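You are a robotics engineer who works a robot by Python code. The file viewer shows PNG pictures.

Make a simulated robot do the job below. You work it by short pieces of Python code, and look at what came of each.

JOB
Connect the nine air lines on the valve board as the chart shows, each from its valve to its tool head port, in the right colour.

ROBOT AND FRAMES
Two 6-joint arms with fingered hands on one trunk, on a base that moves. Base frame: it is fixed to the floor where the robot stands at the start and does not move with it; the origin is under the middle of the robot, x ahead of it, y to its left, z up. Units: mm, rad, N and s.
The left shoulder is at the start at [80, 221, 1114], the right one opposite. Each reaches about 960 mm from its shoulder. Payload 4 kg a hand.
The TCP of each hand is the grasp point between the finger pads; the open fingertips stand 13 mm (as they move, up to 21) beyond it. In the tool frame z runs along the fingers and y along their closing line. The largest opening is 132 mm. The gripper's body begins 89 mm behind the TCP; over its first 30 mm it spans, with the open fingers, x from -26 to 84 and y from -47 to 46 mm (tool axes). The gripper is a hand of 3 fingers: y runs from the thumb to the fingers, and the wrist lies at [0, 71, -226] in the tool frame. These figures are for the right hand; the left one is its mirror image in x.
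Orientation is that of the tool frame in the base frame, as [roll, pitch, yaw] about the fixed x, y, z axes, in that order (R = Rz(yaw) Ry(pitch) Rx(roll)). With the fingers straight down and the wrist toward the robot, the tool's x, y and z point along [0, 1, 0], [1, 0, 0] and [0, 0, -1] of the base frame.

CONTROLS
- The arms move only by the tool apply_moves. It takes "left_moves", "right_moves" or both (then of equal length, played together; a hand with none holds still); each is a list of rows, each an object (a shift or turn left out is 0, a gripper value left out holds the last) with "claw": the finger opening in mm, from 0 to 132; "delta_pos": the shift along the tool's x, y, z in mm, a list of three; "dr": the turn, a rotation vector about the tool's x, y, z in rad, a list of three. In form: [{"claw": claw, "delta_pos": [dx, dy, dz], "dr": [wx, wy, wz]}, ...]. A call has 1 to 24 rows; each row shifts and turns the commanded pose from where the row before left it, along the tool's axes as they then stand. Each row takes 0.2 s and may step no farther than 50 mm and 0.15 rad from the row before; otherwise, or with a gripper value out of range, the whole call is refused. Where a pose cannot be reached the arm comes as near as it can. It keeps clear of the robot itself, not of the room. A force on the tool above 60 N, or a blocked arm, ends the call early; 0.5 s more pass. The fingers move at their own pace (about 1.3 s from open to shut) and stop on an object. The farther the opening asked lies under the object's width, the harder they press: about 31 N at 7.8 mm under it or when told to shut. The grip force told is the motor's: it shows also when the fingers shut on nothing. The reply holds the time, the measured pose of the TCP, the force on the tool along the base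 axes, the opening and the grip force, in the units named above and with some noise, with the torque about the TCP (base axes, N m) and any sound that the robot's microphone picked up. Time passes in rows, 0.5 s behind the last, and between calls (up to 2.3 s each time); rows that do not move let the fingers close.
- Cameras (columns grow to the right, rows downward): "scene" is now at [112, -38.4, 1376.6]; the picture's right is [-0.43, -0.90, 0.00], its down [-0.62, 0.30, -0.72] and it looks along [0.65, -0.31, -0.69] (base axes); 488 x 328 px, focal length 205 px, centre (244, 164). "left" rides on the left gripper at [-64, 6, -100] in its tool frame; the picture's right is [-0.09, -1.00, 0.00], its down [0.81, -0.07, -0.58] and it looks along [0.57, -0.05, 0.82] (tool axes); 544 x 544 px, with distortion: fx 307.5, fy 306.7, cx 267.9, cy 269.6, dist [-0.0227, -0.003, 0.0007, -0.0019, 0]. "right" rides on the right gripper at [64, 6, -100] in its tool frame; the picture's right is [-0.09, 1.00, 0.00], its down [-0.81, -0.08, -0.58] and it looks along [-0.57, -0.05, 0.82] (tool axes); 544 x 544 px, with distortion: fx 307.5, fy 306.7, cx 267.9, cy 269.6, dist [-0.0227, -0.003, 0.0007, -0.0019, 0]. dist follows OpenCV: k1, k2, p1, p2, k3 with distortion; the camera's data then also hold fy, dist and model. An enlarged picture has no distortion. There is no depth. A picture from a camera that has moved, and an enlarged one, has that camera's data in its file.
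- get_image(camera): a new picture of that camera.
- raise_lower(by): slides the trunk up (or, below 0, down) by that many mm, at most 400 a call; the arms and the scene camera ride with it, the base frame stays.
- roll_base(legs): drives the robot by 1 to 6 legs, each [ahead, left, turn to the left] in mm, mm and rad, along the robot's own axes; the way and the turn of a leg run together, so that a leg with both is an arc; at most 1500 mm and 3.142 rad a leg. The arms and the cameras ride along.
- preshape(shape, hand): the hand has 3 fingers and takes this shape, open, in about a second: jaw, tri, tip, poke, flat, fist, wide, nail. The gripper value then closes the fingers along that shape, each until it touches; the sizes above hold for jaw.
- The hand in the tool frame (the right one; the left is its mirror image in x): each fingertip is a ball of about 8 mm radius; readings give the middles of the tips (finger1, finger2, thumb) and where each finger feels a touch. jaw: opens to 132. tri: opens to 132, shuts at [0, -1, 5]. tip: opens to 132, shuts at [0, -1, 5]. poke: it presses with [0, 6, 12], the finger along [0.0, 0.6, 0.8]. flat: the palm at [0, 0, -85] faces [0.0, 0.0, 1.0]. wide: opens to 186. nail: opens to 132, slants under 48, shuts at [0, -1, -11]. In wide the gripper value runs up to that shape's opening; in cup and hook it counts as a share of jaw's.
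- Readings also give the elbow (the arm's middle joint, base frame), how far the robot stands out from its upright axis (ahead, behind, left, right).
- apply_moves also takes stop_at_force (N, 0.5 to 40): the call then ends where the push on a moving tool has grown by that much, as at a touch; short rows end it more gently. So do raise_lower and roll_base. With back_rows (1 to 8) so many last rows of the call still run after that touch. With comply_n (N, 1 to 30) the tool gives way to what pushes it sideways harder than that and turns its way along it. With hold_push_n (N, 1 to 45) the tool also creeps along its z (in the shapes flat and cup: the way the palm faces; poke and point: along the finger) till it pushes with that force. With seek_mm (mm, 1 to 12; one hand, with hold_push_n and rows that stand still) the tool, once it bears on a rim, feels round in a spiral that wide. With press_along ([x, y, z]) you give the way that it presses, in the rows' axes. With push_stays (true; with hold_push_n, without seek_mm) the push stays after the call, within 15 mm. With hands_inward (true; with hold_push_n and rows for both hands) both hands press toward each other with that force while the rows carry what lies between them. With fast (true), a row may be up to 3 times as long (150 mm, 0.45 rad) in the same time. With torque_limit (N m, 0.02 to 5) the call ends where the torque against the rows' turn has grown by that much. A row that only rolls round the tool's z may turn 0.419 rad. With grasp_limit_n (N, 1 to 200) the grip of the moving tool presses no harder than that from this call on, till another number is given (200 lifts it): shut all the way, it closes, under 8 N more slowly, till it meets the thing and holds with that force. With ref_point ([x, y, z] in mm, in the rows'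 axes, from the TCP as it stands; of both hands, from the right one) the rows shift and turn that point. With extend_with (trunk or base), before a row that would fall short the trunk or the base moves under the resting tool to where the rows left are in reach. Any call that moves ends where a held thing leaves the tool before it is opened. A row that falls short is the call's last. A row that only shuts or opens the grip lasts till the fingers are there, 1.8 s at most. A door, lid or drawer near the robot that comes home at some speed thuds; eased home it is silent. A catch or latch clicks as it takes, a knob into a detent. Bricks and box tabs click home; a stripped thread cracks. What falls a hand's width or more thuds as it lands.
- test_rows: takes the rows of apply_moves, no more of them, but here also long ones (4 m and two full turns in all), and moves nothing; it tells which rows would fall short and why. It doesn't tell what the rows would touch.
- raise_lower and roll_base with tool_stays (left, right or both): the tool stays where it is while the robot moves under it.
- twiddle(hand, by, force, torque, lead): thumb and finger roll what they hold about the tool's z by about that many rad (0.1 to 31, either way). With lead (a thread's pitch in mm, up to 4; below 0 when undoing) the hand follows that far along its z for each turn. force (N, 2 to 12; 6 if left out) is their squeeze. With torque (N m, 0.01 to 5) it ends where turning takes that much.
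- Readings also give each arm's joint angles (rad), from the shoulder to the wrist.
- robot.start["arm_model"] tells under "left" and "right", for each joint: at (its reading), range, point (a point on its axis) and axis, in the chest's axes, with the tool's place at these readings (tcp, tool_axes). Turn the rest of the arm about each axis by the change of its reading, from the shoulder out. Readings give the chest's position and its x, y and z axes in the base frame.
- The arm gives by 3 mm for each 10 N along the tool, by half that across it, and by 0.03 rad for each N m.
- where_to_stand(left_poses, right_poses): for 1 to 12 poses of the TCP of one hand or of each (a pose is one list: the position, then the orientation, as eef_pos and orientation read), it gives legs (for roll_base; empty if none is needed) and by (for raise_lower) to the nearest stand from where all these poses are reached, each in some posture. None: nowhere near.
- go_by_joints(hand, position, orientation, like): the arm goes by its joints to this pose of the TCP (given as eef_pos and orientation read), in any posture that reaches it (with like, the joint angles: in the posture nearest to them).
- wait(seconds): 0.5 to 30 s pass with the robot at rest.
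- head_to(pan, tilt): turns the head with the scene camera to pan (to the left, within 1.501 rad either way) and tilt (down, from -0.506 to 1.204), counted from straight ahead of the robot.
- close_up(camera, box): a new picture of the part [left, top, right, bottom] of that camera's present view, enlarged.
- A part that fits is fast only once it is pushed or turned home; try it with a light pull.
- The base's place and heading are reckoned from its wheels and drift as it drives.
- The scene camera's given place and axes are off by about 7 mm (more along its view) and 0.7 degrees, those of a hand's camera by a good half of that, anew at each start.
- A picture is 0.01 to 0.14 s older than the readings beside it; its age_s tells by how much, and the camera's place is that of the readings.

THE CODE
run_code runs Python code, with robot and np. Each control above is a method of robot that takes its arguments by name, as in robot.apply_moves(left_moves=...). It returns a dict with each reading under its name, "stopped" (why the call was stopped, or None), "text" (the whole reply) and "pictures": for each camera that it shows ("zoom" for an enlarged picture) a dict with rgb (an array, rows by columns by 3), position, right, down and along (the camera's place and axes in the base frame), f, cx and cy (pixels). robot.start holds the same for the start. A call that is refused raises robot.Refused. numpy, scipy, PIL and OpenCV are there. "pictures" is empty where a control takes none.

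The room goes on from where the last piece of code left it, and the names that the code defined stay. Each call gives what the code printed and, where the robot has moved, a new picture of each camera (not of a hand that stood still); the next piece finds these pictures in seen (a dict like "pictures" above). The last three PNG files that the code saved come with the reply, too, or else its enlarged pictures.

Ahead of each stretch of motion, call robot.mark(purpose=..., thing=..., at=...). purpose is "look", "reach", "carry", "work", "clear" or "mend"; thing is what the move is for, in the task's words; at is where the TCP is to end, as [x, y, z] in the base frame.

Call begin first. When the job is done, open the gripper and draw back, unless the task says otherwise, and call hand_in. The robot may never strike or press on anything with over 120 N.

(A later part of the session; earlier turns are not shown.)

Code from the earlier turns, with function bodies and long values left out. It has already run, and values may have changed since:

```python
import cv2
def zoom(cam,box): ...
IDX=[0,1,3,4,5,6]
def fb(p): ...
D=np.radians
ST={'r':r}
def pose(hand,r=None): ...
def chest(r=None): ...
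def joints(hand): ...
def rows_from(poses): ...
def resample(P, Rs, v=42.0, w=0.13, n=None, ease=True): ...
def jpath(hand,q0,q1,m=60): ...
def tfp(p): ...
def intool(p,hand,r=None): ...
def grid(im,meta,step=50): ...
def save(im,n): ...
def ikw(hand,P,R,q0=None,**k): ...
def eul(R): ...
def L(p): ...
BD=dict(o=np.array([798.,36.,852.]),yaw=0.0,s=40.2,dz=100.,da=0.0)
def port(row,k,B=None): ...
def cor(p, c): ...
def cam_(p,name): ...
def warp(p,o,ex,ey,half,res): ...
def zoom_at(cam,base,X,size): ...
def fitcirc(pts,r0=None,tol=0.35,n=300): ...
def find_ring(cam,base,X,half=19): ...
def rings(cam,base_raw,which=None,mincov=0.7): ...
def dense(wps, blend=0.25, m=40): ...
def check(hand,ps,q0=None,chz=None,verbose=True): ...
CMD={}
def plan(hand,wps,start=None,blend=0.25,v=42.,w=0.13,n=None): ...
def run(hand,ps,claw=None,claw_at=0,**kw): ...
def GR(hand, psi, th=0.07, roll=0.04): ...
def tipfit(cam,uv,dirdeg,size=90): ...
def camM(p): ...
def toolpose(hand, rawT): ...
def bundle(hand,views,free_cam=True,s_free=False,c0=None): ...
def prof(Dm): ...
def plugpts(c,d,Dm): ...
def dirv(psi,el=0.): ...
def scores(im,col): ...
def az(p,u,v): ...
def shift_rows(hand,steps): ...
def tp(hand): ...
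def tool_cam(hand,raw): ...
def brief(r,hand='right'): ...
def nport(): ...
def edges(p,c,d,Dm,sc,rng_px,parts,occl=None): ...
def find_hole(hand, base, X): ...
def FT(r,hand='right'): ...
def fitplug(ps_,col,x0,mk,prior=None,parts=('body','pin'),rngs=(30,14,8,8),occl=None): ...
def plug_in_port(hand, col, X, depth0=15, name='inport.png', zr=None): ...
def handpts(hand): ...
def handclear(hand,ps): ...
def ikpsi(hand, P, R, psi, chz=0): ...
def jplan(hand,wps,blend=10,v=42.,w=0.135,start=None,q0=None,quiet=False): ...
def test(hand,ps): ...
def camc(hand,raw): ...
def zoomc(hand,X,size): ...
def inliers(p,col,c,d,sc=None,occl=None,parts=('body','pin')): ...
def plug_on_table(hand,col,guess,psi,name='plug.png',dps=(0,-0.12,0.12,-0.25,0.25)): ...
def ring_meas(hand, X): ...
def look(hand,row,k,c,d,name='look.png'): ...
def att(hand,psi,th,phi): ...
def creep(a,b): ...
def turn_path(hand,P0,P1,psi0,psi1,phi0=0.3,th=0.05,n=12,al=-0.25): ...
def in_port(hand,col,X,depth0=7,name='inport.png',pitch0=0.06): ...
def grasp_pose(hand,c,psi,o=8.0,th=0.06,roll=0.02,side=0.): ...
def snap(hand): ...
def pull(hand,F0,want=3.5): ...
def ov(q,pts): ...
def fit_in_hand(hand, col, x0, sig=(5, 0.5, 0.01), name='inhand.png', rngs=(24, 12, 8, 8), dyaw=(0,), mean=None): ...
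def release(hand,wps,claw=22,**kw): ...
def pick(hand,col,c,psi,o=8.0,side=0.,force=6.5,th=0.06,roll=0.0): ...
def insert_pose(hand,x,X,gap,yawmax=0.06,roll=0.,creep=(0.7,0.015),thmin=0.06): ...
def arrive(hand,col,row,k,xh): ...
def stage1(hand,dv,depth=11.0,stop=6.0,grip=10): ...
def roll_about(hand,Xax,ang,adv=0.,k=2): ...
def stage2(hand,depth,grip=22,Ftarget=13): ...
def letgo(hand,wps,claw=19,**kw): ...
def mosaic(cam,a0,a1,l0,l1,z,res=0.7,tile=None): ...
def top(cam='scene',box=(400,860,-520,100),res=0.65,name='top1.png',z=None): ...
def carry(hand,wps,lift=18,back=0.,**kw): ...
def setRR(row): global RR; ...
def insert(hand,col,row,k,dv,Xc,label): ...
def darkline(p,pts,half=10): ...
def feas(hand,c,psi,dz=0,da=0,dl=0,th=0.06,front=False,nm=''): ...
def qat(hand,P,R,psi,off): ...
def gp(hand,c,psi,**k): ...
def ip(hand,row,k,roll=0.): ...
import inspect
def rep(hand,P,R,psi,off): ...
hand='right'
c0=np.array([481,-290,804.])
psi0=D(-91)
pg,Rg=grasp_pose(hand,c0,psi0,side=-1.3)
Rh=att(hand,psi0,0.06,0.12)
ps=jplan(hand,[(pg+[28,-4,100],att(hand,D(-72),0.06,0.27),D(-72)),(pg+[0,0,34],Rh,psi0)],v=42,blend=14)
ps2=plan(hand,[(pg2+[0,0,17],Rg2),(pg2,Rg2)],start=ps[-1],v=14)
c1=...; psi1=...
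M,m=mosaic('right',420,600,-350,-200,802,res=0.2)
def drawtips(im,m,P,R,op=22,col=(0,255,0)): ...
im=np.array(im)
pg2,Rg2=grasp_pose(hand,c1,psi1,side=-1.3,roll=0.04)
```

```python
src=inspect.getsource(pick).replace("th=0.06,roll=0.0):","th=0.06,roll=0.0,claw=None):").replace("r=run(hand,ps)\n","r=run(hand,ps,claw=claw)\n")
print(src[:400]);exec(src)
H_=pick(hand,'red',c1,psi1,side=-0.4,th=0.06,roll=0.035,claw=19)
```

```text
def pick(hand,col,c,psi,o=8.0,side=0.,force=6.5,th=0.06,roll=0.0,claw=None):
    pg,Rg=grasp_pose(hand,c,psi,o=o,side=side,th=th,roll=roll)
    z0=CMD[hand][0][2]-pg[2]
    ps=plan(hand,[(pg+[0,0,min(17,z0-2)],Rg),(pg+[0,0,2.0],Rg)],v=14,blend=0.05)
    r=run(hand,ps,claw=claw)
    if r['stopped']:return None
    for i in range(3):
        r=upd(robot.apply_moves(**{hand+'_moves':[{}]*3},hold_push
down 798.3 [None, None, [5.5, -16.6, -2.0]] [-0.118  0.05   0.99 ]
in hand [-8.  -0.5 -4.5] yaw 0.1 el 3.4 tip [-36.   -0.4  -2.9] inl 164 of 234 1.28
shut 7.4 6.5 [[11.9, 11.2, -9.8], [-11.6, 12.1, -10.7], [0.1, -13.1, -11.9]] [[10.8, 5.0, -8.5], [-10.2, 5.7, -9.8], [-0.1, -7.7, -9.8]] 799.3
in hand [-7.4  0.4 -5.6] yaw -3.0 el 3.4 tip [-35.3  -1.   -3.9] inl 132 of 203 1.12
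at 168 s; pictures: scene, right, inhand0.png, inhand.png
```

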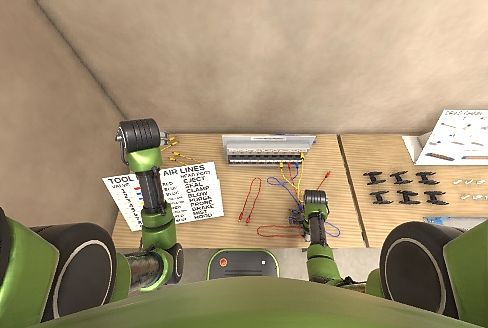

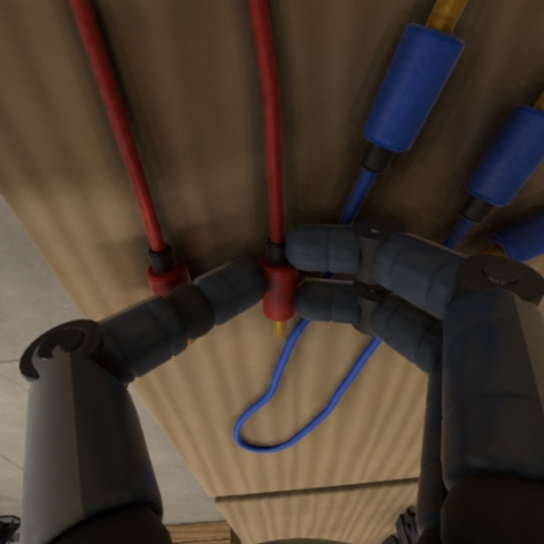

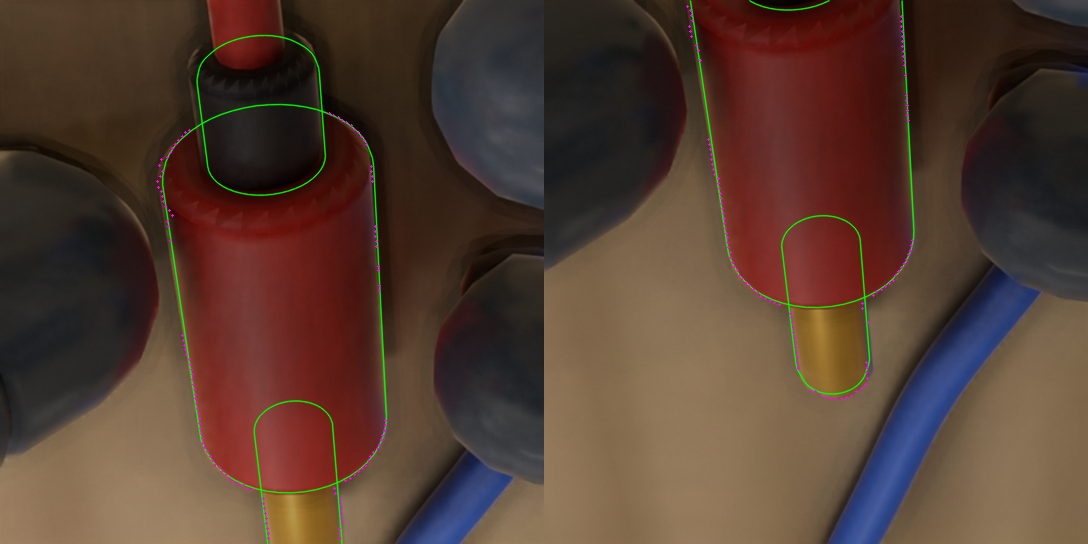

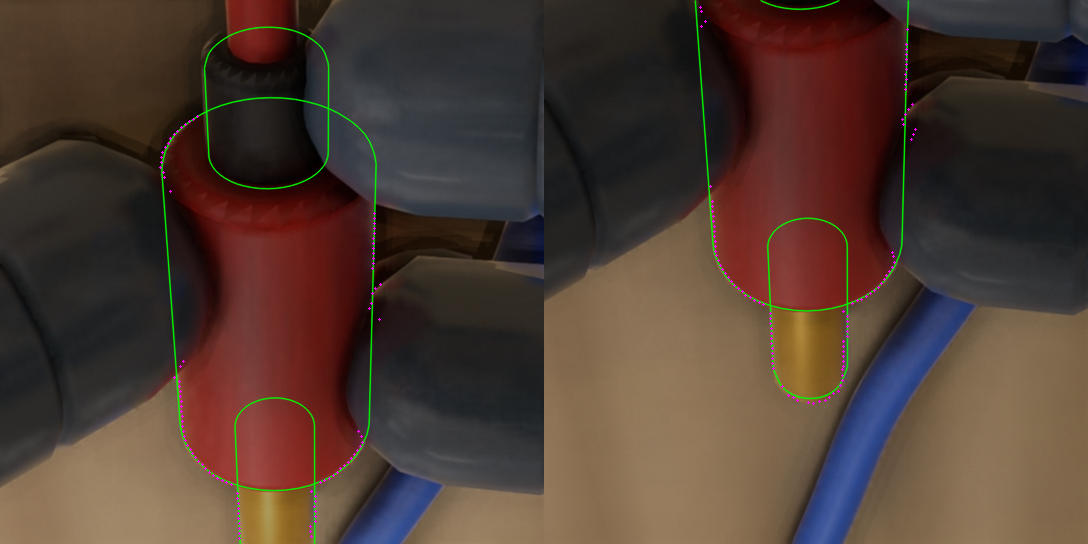

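```python
pi_,Ri=insert_pose(hand,H_[0],port(0,6),13.0,roll=0.0,creep=(0.3,0))
def carry(hand,wps,lift=18,back=0.,Rl=None,**kw):
    T,A=CMD[hand];b=-nport()*back
    p1=[(T,A),(T+[0,0,4]+b*0.2,A),(T+[0,0,11]+b*0.6,A)]
    p2=jplan(hand,[(T+[0,0,lift+6]+b,A if Rl is None else Rl)]+wps,start=p1[-1],**kw)
    return p1+p2[1:]
ps=carry(hand,[([525,-225,845],att(hand,D(-62),0.06,0.10),D(-62)),([625,-165,852],att(hand,D(-24),0.06,0.02),D(-24)),(pi_+[-25,0,12],Ri),(pi_,Ri)],Rl=att(hand,psi1,0.06,0.09),v=34,blend=10)
print(pi_)
if test(hand,ps):
    robot.mark(purpose='carry',thing='red line to valve 6',at=L(pi_))
    r=run(hand,ps);brief(r)
    setRR(0); xh,ch_,dh,dv,Xc=arrive(hand,'red',0,6,H_[0])
```

```text
rows 15 margin 0.05 err 0.1 arm {'wall': 246, 'board': 31, 'chart': 153, 'table': 117} hand {'table': 5, 'wall': 244, 'chart': 203, 'board': 24} end q [-0.31  0.31  0.99 -0.69 -1.48 -1.16]
[ 743.864 -158.6    841.485]
every row is in reach
clock: 172.4
right_wrist_force: [0.3, -0.1, -0.4]
right_ft_torque: [0.03, -0.02, -0.01]
right_grip_width: 7.4
right_gripper_force: 6.6
right_fingertips: [[11.9, 11.2, -9.8], [-11.6, 12.1, -10.7], [0.1, -13.1, -11.9]]
right_touch: [[12.7, 4.7, -10.0], [-10.7, 5.6, -9.2], [0.8, -5.6, -10.0]]
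right_joint angles: [-0.311, 0.291, 0.0, 1.025, -0.688, -1.491, -1.173]
in hand [-7.4  0.4 -5.3] yaw -3.1 el 2.1 tip [-35.4  -1.1  -4.3] inl 128 of 193 0.94
ring off [ 0.  -0.4  0.6] r 9.285 cov 0.97 range diff 2.1
port - tip [13.9 -0.2 -0.7] port [ 792.8 -158.1  847.2]
world pitch 1.3 yaw -0.7
at 172 s; pictures: scene, right, inhand.png, look.png
```

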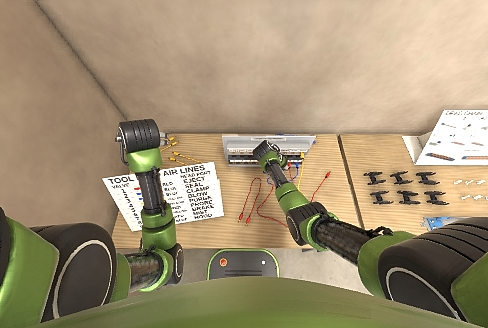

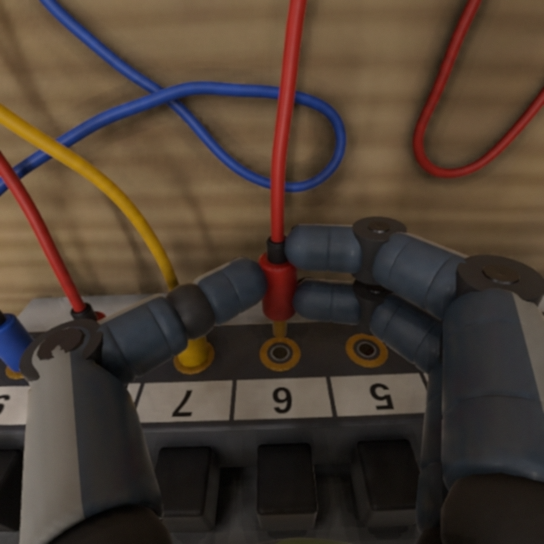

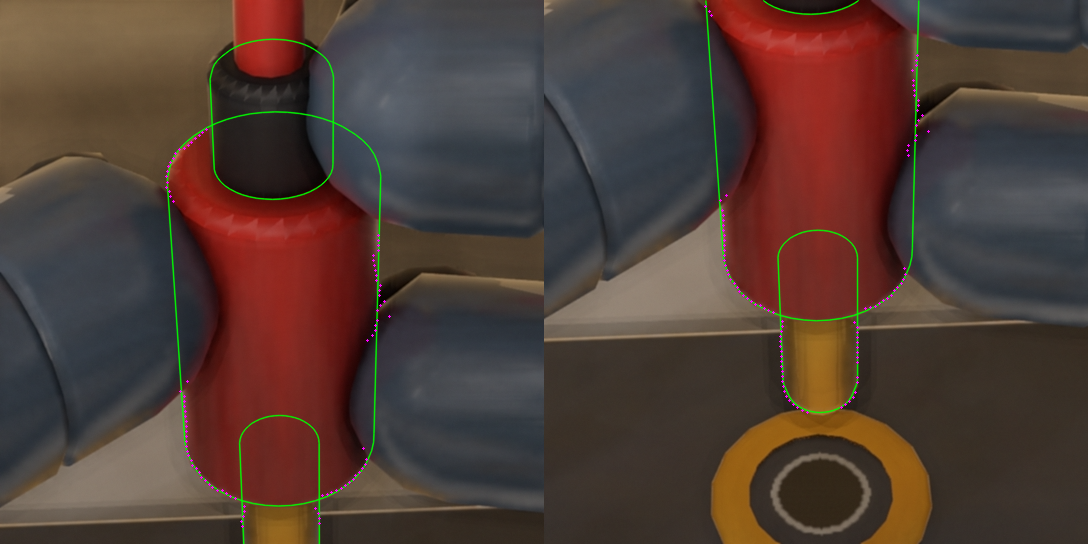

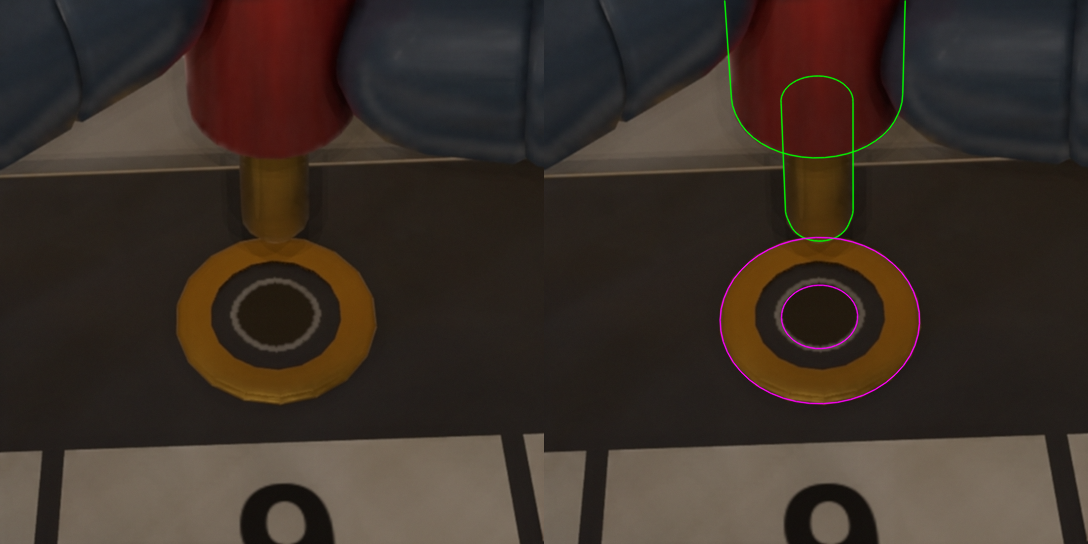

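```python
ok=insert(hand,'red',0,6,dv,Xc,'red line into valve 6');print(ok)
top('scene',(380,860,-520,120),0.7,'top1.png')
```

```text
F (array([-6.897, -1.337,  0.7  ]), array([-0.012, -0.066, -0.01 ])) grip 7.0 9.5 [[10.1, 4.6, -9.6], [-10.8, 5.7, -9.8], [0.0, -6.0, -11.8]] depth by arm 6.4 None
ring (array([ 793.9, -158.5,  849.9]), 0.75) depth 6.9 yaw,pitch [-3.2 -2.3] [-0.  -0.2] inl 24 47
home: ['heard: snap'] stopped in row 7 (right hand): the force F (array([-2.324, -1.7  ,  3.9  ]), array([ 0.055, -0.12 , -0.05 ])) grip 7.0 21.8 [[10.9, 5.3, -9.1], [-11.2, 5.8, -10.8], [-0.7, -6.2, -12.2]] [ 770.423 -159.606  840.612]
pull [ 5.262 -1.394  1.38 ] grip 6.0 6.3 cmd [ 766.655 -159.045  840.524] meas [ 768.231 -158.139  842.2  ] None None
True
at 178 s; pictures: scene, right, inport.png, snap.png, top1.png
```

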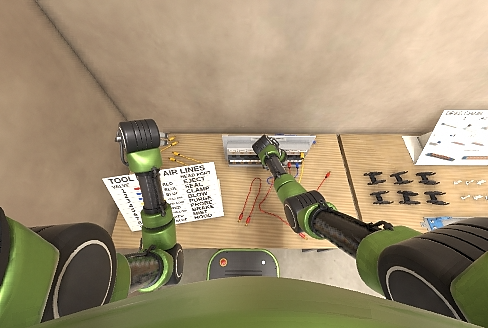

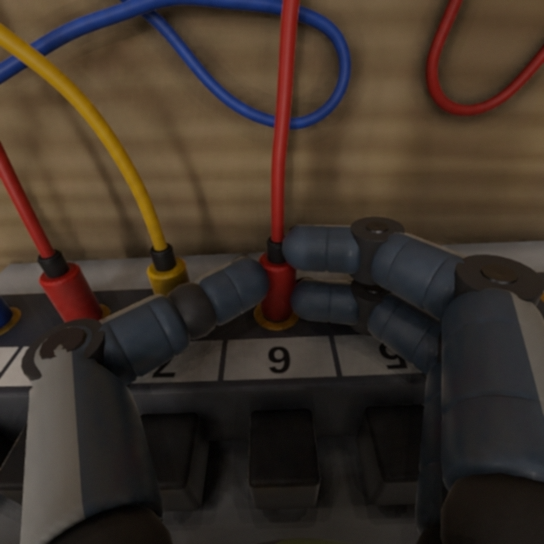

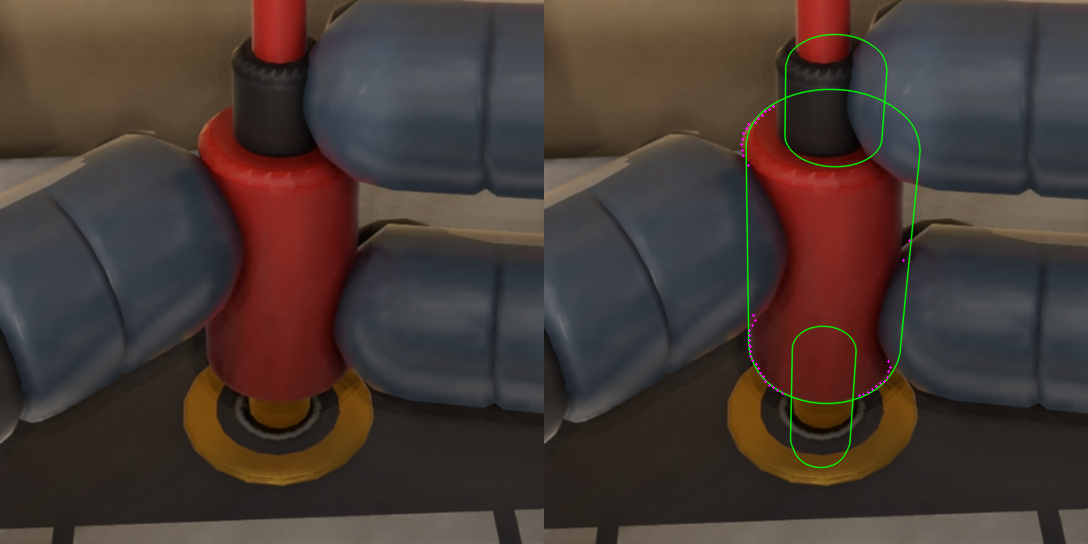

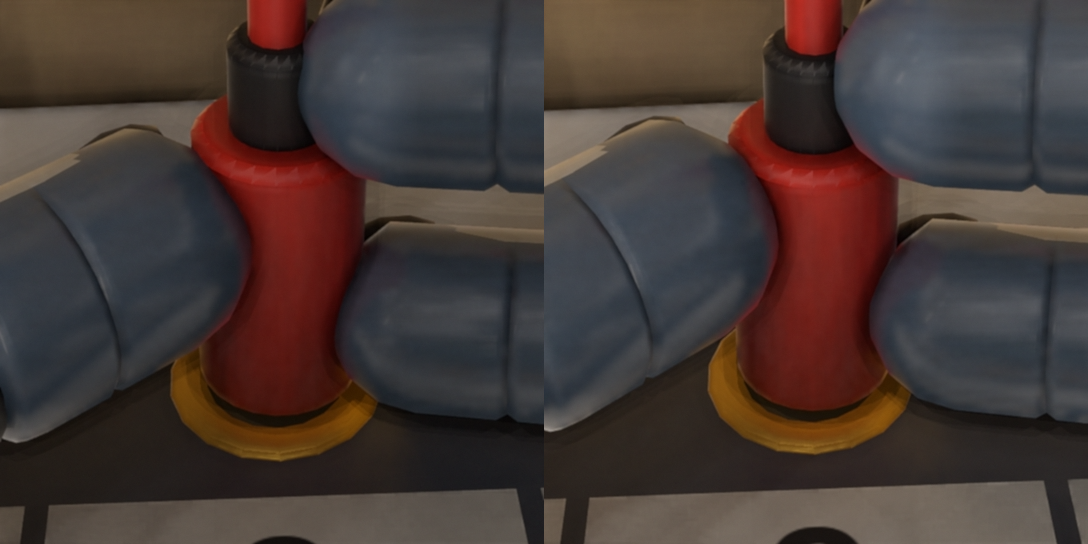

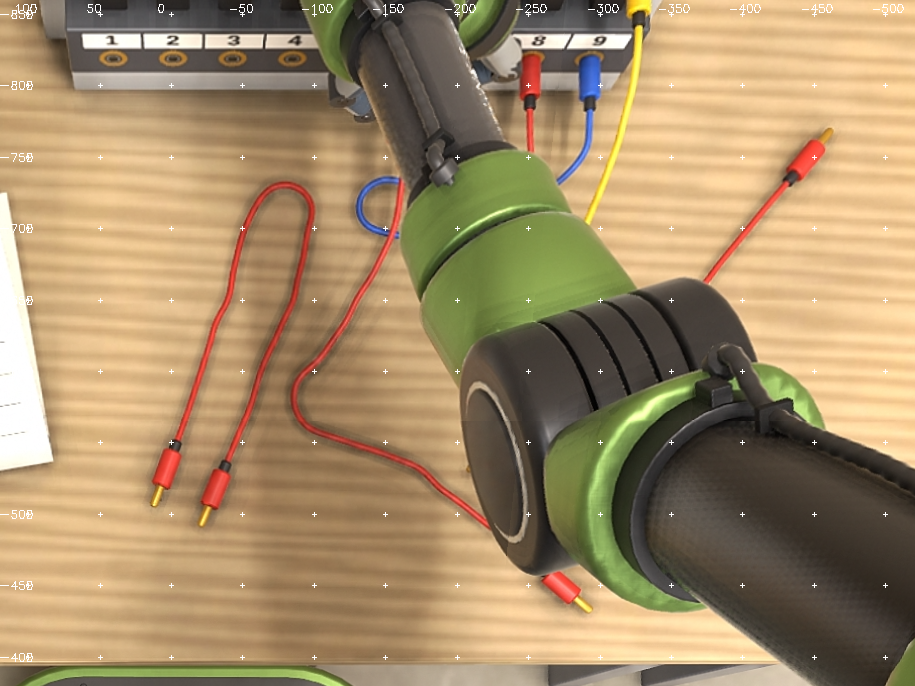

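```python
c0=np.array([576,-284,804.]);psi0=D(-153)
pg,Rg=grasp_pose(hand,c0,psi0,roll=0.02)
dd=dirv(psi0)
wps=[([640,-165,880],att(hand,D(-45),0.06,0.10),D(-45)),([545,-225,868],att(hand,D(-110),0.06,0.20),D(-110)),(pg+dd*45+[0,0,40],att(hand,D(-148),0.06,0.08),D(-148)),(pg+dd*6+[0,0,27],att(hand,psi0,0.06,0.03),psi0)]
ps=letgo(hand,wps,v=42,blend=10)
for p_,R_ in ps: print(p_.round(),end=' ')
print();print(ST['info']['QQ'][::20][:,IDX].round(2))
test(hand,ps+[(pg,Rg)])
```

```text
rows 23 margin 0.01 err 0.1 arm {'wall': 209, 'board': -6, 'chart': 158, 'table': 137} hand {'table': 14, 'wall': 231, 'chart': 194, 'board': 12} end q [ 0.29 -0.03  1.38  0.45 -1.85  0.84]
[ 767. -159.  841.] [ 768. -159.  841.] [ 768. -159.  843.] [ 767. -159.  849.] [ 759. -159.  862.] [ 745. -160.  868.] [ 727. -161.  870.] [ 709. -162.  872.] [ 690. -163.  875.] [ 670. -164.  877.] [ 651. -165.  879.] [ 634. -169.  879.] [ 622. -176.  878.] [ 611. -183.  876.] [ 600. -190.  875.] [ 589. -197.  874.] [ 578. -204.  872.] [ 568. -211.  871.] [ 557. -217.  869.] [ 549. -226.  867.] [ 546. -237.  863.] [ 544. -251.  858.] [ 544. -266.  852.] [ 544. -281.  846.] [ 547. -292.  840.] [ 564. -290.  831.] [ 578. -284.  826.] 
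[[-0.3   0.37  0.91 -0.69 -1.46 -1.16]
 [-0.29  0.25  1.17 -0.62 -1.62 -1.08]
 [-0.28  0.14  1.34 -0.5  -1.8  -0.84]
 [-0.28  0.07  1.44 -0.38 -1.96 -0.6 ]
 [-0.24 -0.02  1.55 -0.25 -2.   -0.36]
 [-0.19 -0.11  1.63 -0.13 -1.99 -0.11]
 [-0.13 -0.17  1.68 -0.01 -1.98  0.13]
 [-0.06 -0.21  1.71  0.12 -1.97  0.37]
 [ 0.13 -0.19  1.65  0.24 -1.95  0.57]
 [ 0.31 -0.12  1.51  0.36 -1.9   0.74]]
every row is in reach
at 178 s; pictures: scene
```

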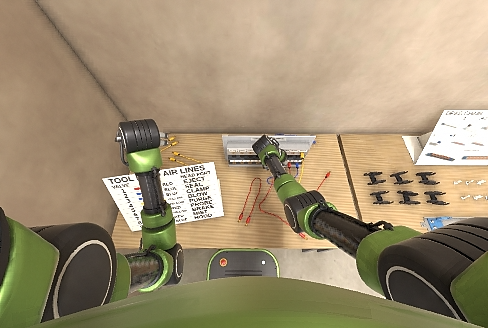

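```python
wps[0]=([640,-165,880],att(hand,D(-45),0.08,0.2),D(-45));wps[1]=([545,-225,868],att(hand,D(-110),0.06,0.24),D(-110))
ps=letgo(hand,wps,v=42,blend=10)
def run2(hand,ps,k,mark2,claw=19,claw2=22,**kw):
    # first k rows are the let-go, the rest is the next reach
    r=run(hand,ps[:k+1],claw=claw,**kw)
    if r['stopped']:return r
    robot.mark(**mark2);return run(hand,ps[k:],claw=claw2,**kw)
if test(hand,ps):
    robot.mark(purpose='clear',thing='red line in valve 6',at=L(ps[4][0]))
    r=run2(hand,ps,4,dict(purpose='reach',thing='free end of blue line from valve 9',at=L(pg)));brief(r)
    c1,psi1=plug_on_table(hand,'blue',c0,psi0)
    M,m=mosaic('right',520,660,-350,-210,802,res=0.2);im=np.array(grid(M,m,step=20))
    pg2,Rg2=grasp_pose(hand,c1,psi1,roll=0.02);drawtips(im,m,pg2,Rg2);save(im,'top1.png')
```

```text
rows 23 margin 0.07 err 0.1 arm {'wall': 209, 'board': -6, 'chart': 158, 'table': 137} hand {'table': 14, 'wall': 231, 'chart': 199, 'board': 12} end q [ 0.29 -0.03  1.38  0.45 -1.85  0.84]
every row is in reach
clock: 184.5
right_wrist_force: [0.0, 0.8, -0.4]
right_ft_torque: [-0.01, 0.04, -0.02]
right_grip_width: 22.4
right_gripper_force: 0.0
right_fingertips: [[11.9, 18.8, -10.8], [-12.7, 18.8, -10.5], [0.2, -20.0, -11.9]]
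right_joint angles: [0.293, -0.03, 0.0, 1.388, 0.447, -1.864, 0.843]
plug [ 570.559 -284.202] -153.1 inl 77 of 80 0.34
at 185 s; pictures: scene, right, plug.png, top1.png
```

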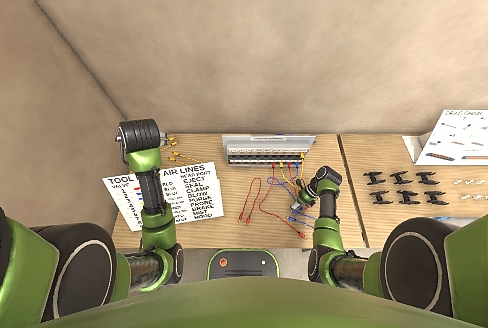

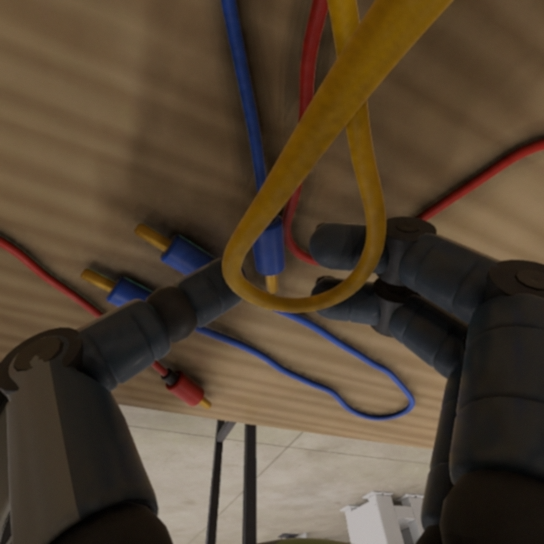

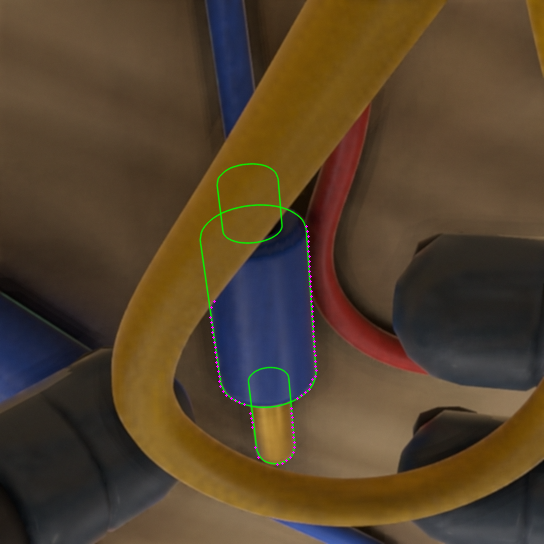

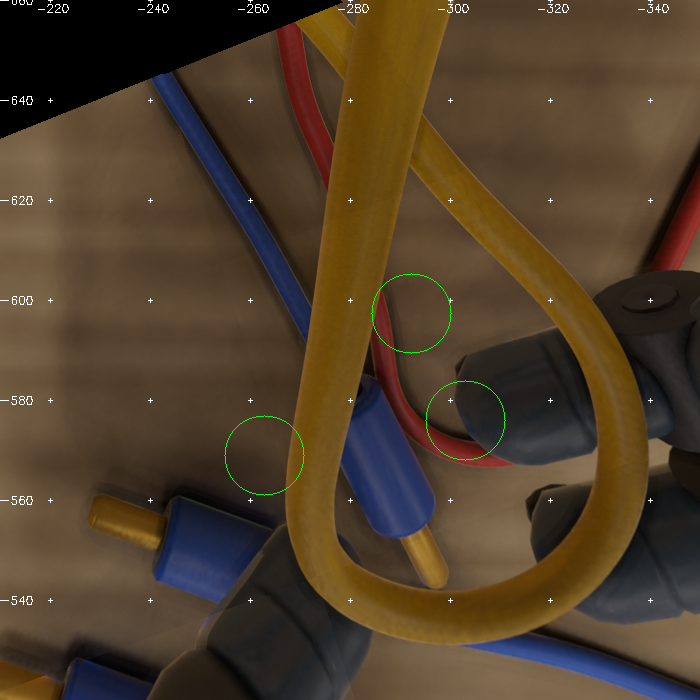

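```python
H_=pick(hand,'blue',c1,psi1,o=8.3,side=-2.5,th=0.06,roll=0.02,claw=26)
```

```text
down 799.2 [None, None, [5.5, -21.2, -0.1]] [-0.005 -0.459 -0.15 ]
in hand [-7.6 -3.4 -5.1] yaw 1.9 el 3.4 tip [-35.6  -2.5  -3.4] inl 69 of 101 0.84
shut 8.4 6.1 [[12.3, 7.5, -10.1], [-11.6, 6.9, -10.5], [-0.5, -18.8, -11.7]] [[12.1, -0.3, -10.2], [-11.3, 0.6, -10.4], [-0.2, -12.7, -10.4]] 799.3
in hand [-8.  -0.7 -5.8] yaw 1.1 el 3.4 tip [-35.9  -0.2  -4.2] inl 3 of 14 2.29
at 189 s; pictures: scene, right, inhand0.png, inhand.png
```

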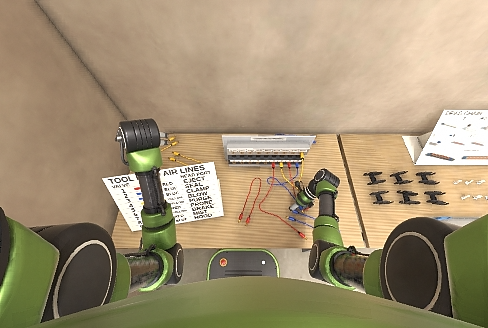

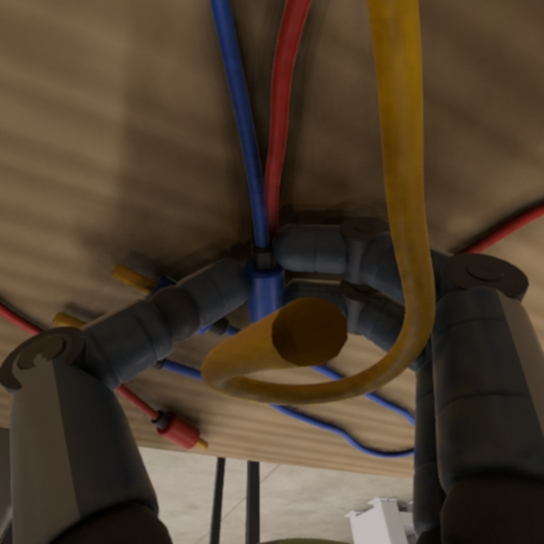

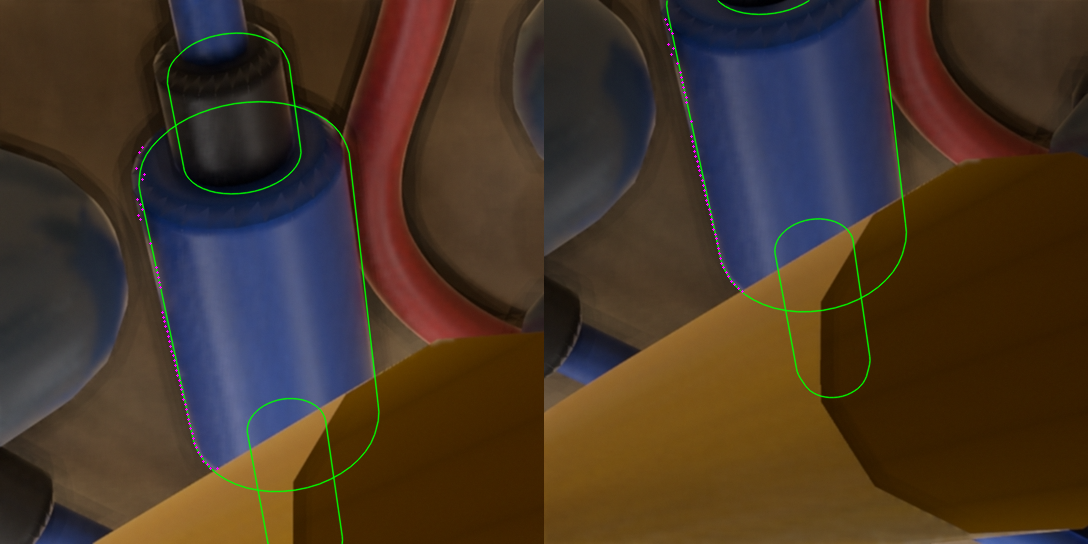

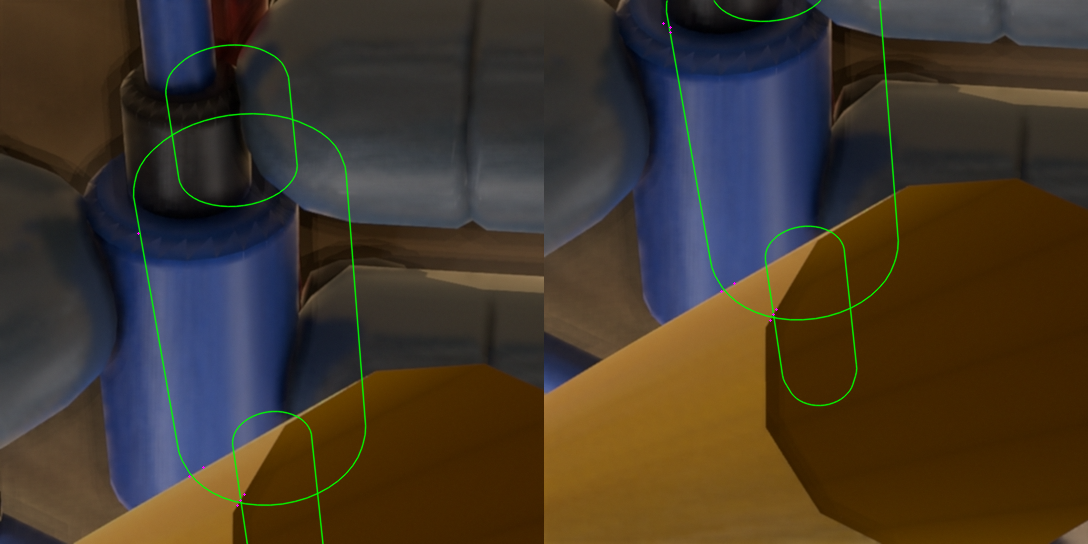

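```python
T,A=CMD[hand];dd=dirv(psi1)
robot.mark(purpose='carry',thing='blue line from valve 9 to HOOD port',at=L(port(1,7)+[-49,0,-5]))
ps=[(T,A),(T+[0,0,4],A),(T+[0,0,11]+dd*1,A),(T+[0,0,19]+dd*6,A),(T+[0,0,25]+dd*16+[0,3,0],A),(T+[0,0,28]+dd*24+[0,7,0],A)]
r=run(hand,ps);brief(r)
H_=fit_in_hand(hand,'blue',[-9.5,-5.5,-5.8,0.0,0.06],sig=(3,0.5,0.02),dyaw=(0,-0.06,0.06))
```

```text
clock: 190.1
right_wrist_force: [-1.4, 0.6, 0.0]
right_ft_torque: [0.02, -0.01, 0.03]
right_grip_width: 7.7
right_gripper_force: 6.5
right_fingertips: [[12.3, 5.9, -10.2], [-11.6, 6.9, -10.5], [-0.5, -18.8, -11.7]]
right_touch: [[12.4, 0.0, -10.5], [-10.1, 0.4, -9.7], [-0.8, -12.1, -10.4]]
right_joint angles: [0.328, -0.079, 0.0, 1.436, 0.442, -1.878, 0.817]
in hand [-9.9 -5.1 -5.9] yaw -3.3 el 3.3 tip [-37.9  -6.7  -4.3] inl 87 of 127 0.95
at 190 s; pictures: scene, right, inhand.png
```

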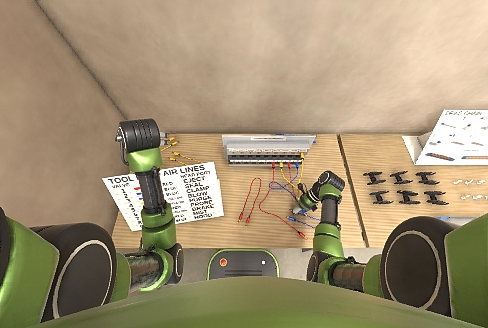

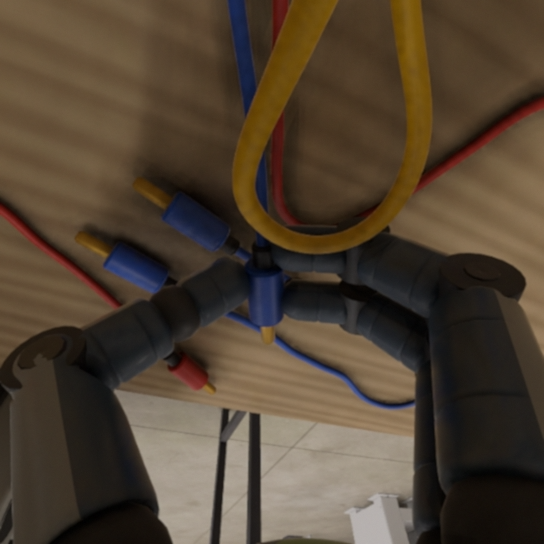

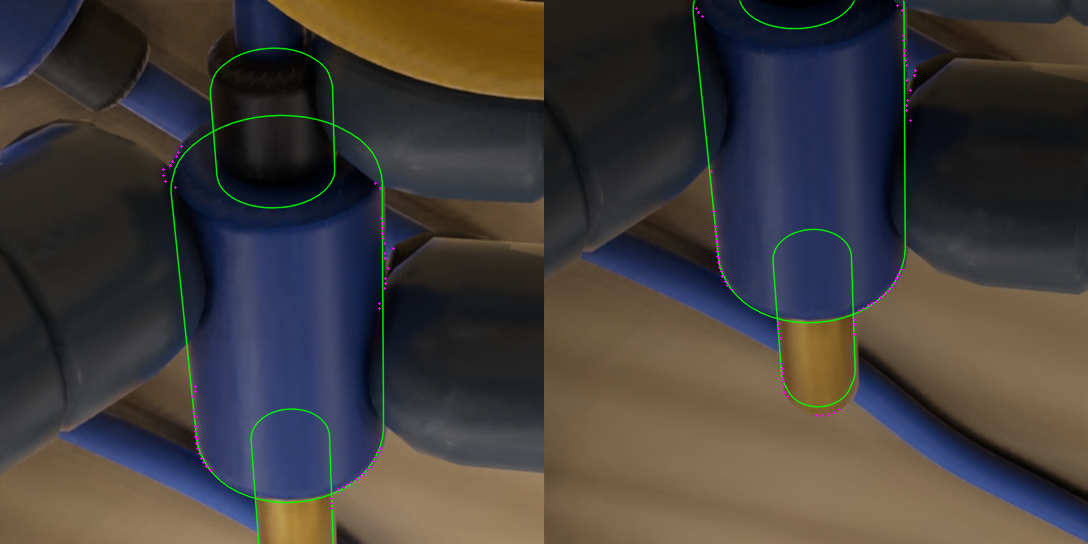

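```python
pi_,Ri=insert_pose(hand,H_[0],port(1,7),13.0,roll=0.0,creep=(0.3,0))
wps=[([535,-245,838],att(hand,D(-122),0.06,0.14),D(-122)),([590,-180,868],att(hand,D(-55),0.06,0.2),D(-55)),([690,-188,930],att(hand,D(-8),0.08,0.06),D(-8)),(pi_,Ri)]
ps=jplan(hand,wps,v=34,blend=10)
for p_,R_ in ps: print(p_.round(),end=' ')
print()
if test(hand,ps):
    r=run(hand,ps);brief(r)
    setRR(1); xh,ch_,dh,dv,Xc=arrive(hand,'blue',1,7,H_[0])
```

```text
rows 23 margin 0.06 err 0.1 arm {'wall': 235, 'board': 55, 'chart': 210, 'table': 134} hand {'table': 14, 'wall': 246, 'chart': 212, 'board': 31} end q [-0.24  0.21  1.44 -0.7  -1.7  -1.44]
[ 558. -287.  825.] [ 555. -283.  826.] [ 551. -275.  829.] [ 546. -265.  832.] [ 541. -256.  835.] [ 539. -247.  838.] [ 541. -239.  841.] [ 546. -232.  844.] [ 552. -225.  847.] [ 558. -218.  850.] [ 564. -211.  854.] [ 570. -204.  857.] [ 576. -196.  861.] [ 583. -189.  864.] [ 591. -183.  869.] [ 604. -181.  877.] [ 620. -182.  887.] [ 636. -184.  896.] [ 651. -185.  906.] [ 666. -186.  915.] [ 682. -187.  924.] [ 704. -189.  933.] [ 729. -192.  939.] [ 741. -193.  942.] 
every row is in reach
clock: 195.2
right_wrist_force: [-0.3, -0.3, -1.4]
right_ft_torque: [0.02, 0.02, 0.0]
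right_grip_width: 7.5
right_gripper_force: 6.8
right_fingertips: [[12.3, 5.9, -10.2], [-11.6, 6.9, -10.5], [-0.5, -18.8, -11.7]]
right_touch: [[11.5, 0.0, -9.9], [-11.5, 1.3, -10.9], [-0.3, -12.8, -9.7]]
right_joint angles: [-0.243, 0.197, 0.0, 1.454, -0.702, -1.705, -1.442]
in hand [-9.9 -4.9 -6. ] yaw 5.1 el 3.7 tip [-37.8  -2.4  -4.1] inl 16 of 62 6.22
ring off [ 0.  -1.2 -0.1] r 9.25 cov 0.92 range diff 1.1
port - tip [13.8 -5.4 -0.6] port [ 792.5 -198.9  947.4]
world pitch -0.3 yaw 7.7
at 195 s; pictures: scene, right, inhand.png, look.png
```

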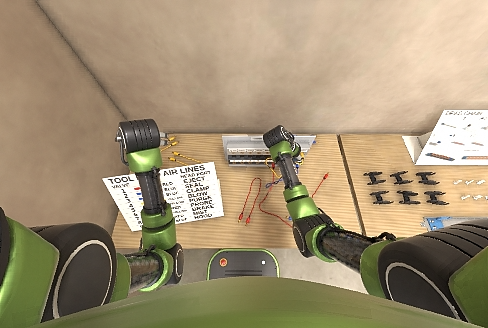

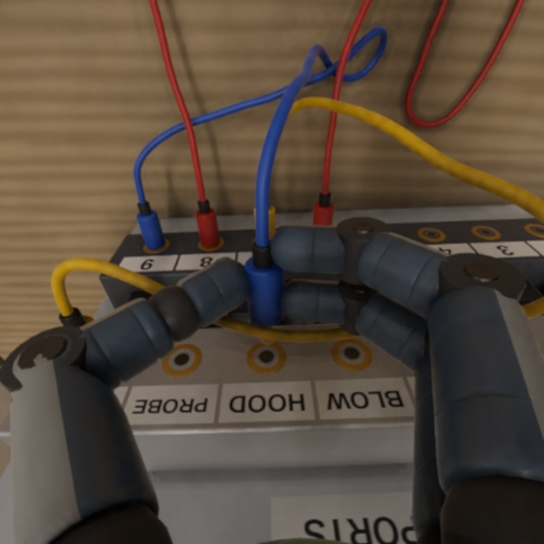

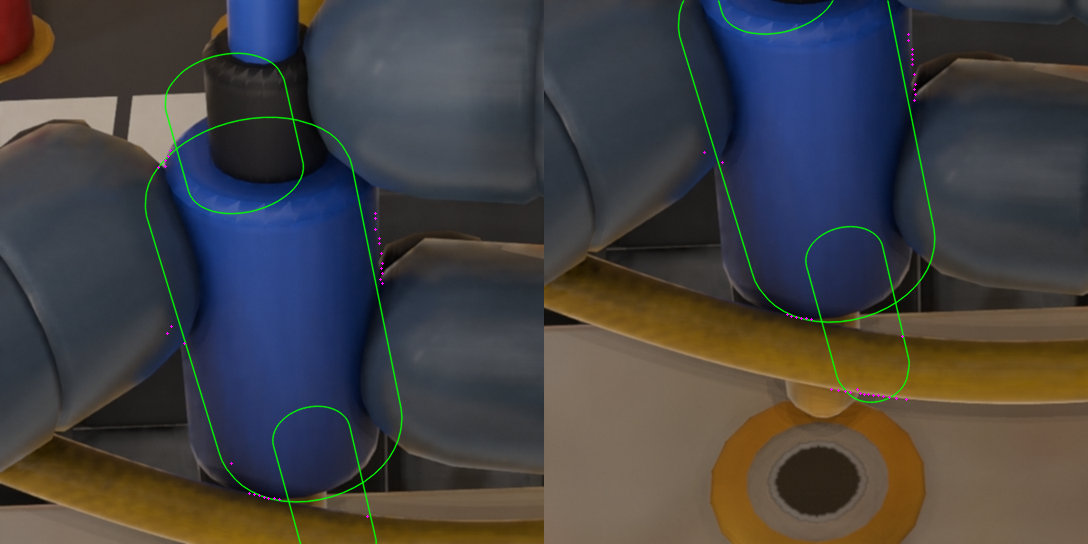

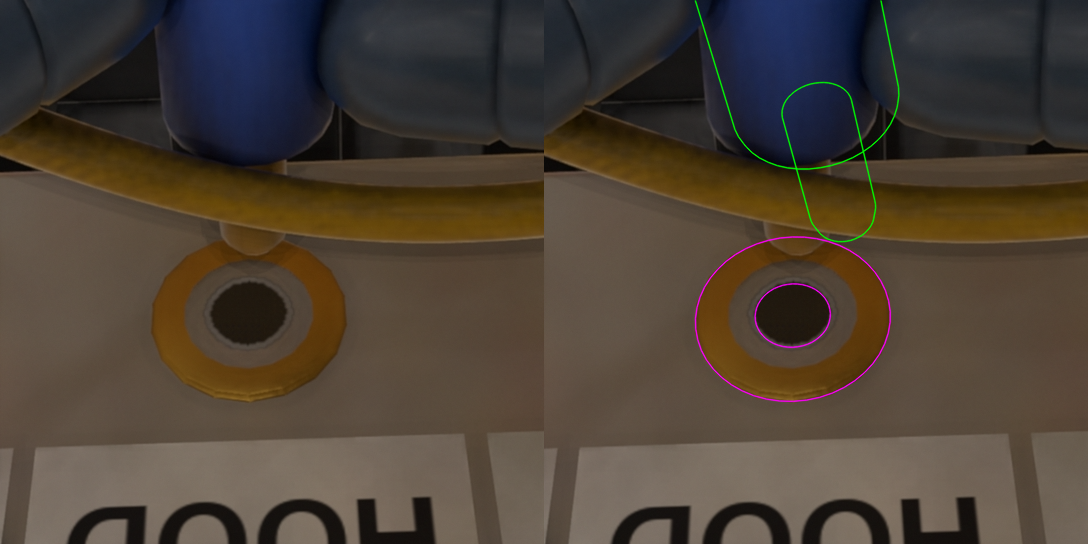

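```python
top('scene',(560,900,-360,0),0.4,'top1.png',z=880)
z=zoom('left',[0,0,200,200]);save(z['rgb'],'left.png')
z=zoom('right',[0,60,544,400]) ;save(z['rgb'],'right.png')
```

```text
at 195 s; pictures: top1.png, left.png, right.png
```

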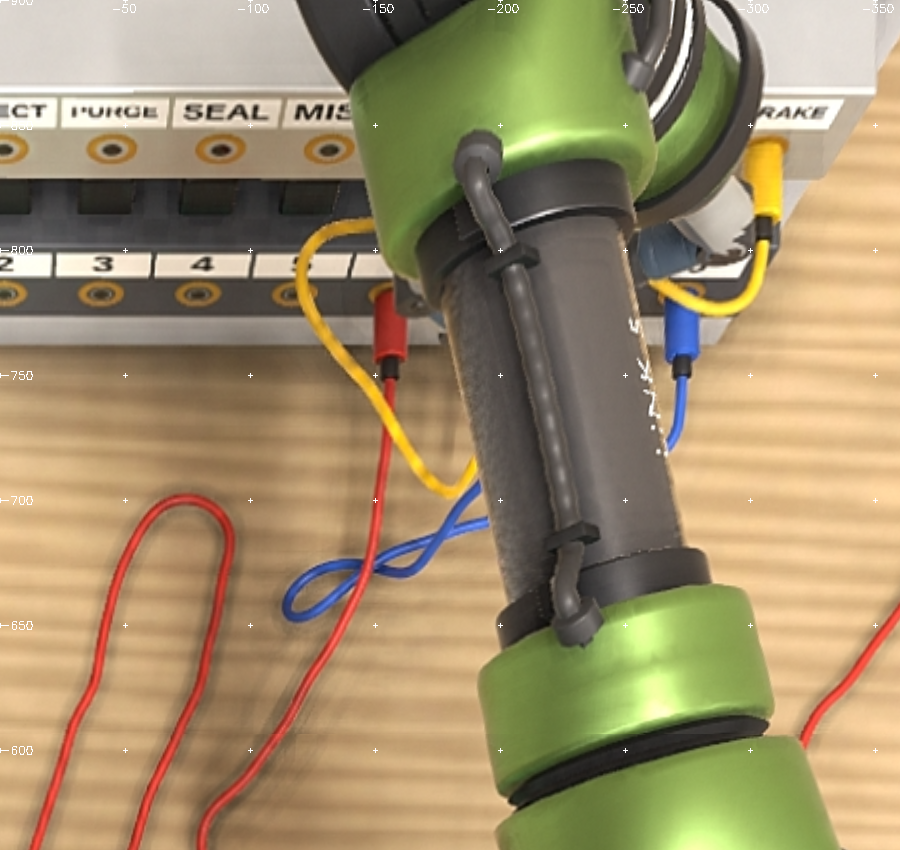

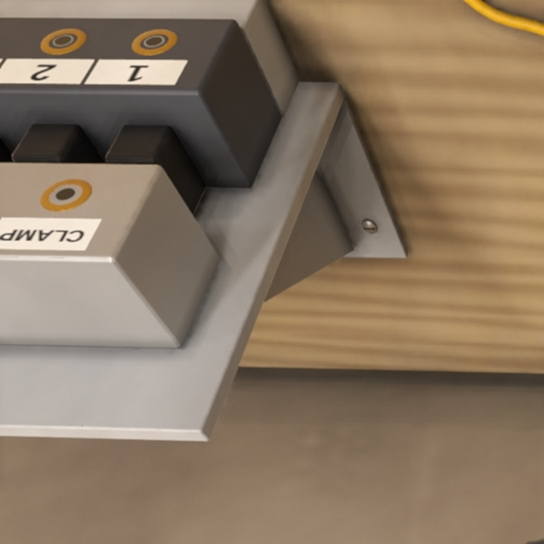

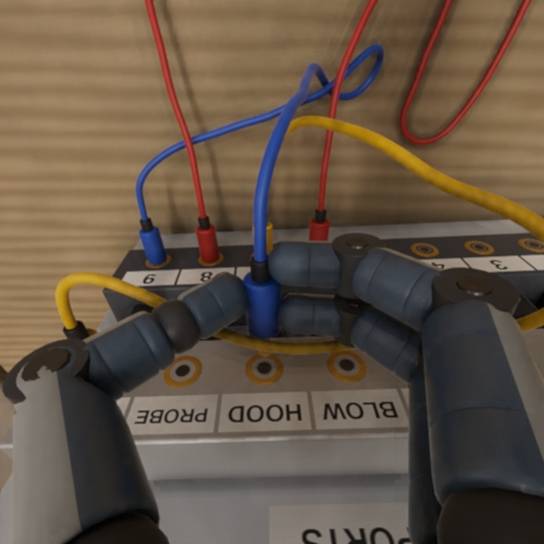

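```python
wps=[([695,-210,940],att(hand,D(-14),0.05,0.10),D(-14)),([645,-232,928],att(hand,D(-48),0.03,0.36),D(-48))]
ps=jplan(hand,wps,v=30,blend=8)
for p_,R_ in ps: print(p_.round(),end=' ')
print();test(hand,ps)
```

```text
rows 9 margin 0.09 err 0.1 arm {'wall': 235, 'board': 55, 'chart': 210, 'table': 236} hand {'table': 110, 'wall': 256, 'chart': 248, 'board': 37} end q [ 0.01 -0.08  1.77 -0.26 -1.91 -0.79]
[ 741. -193.  942.] [ 734. -196.  941.] [ 719. -201.  941.] [ 701. -208.  940.] [ 688. -213.  938.] [ 677. -218.  936.] [ 667. -222.  933.] [ 657. -227.  931.] [ 649. -230.  929.] [ 645. -232.  928.] 
every row is in reach
at 195 s; pictures: scene
```

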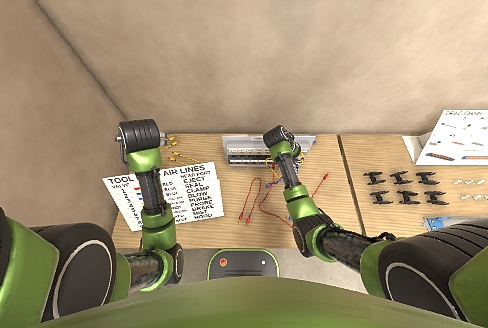

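```python
wps=[([695,-210,944],att(hand,D(-14),0.05,0.11),D(-14)),([645,-232,936],att(hand,D(-48),0.03,0.36),D(-48))]
ps=jplan(hand,wps,v=30,blend=8)
if test(hand,ps):
    robot.mark(purpose='mend',thing='yellow loop caught on the blue plug',at=L(ps[-1][0]))
    r=run(hand,ps);brief(r)
    top('scene',(520,860,-400,0),0.45,'top1.png',z=850)
```

```text
rows 9 margin 0.07 err 0.1 arm {'wall': 235, 'board': 55, 'chart': 210, 'table': 244} hand {'table': 118, 'wall': 256, 'chart': 248, 'board': 37} end q [ 0.01 -0.08  1.79 -0.26 -1.94 -0.79]
every row is in reach
clock: 197.5
right_wrist_force: [-0.5, -0.8, 0.7]
right_ft_torque: [-0.01, -0.02, -0.05]
right_grip_width: 7.5
right_gripper_force: 6.3
right_fingertips: [[12.3, 5.9, -10.2], [-11.6, 6.9, -10.5], [-0.5, -18.8, -11.7]]
right_touch: [[12.7, -1.3, -10.5], [-11.4, 0.2, -9.0], [0.3, -11.6, -10.3]]
right_joint angles: [0.01, -0.087, 0.0, 1.801, -0.26, -1.941, -0.798]
at 201 s; pictures: scene, right, top1.png
```

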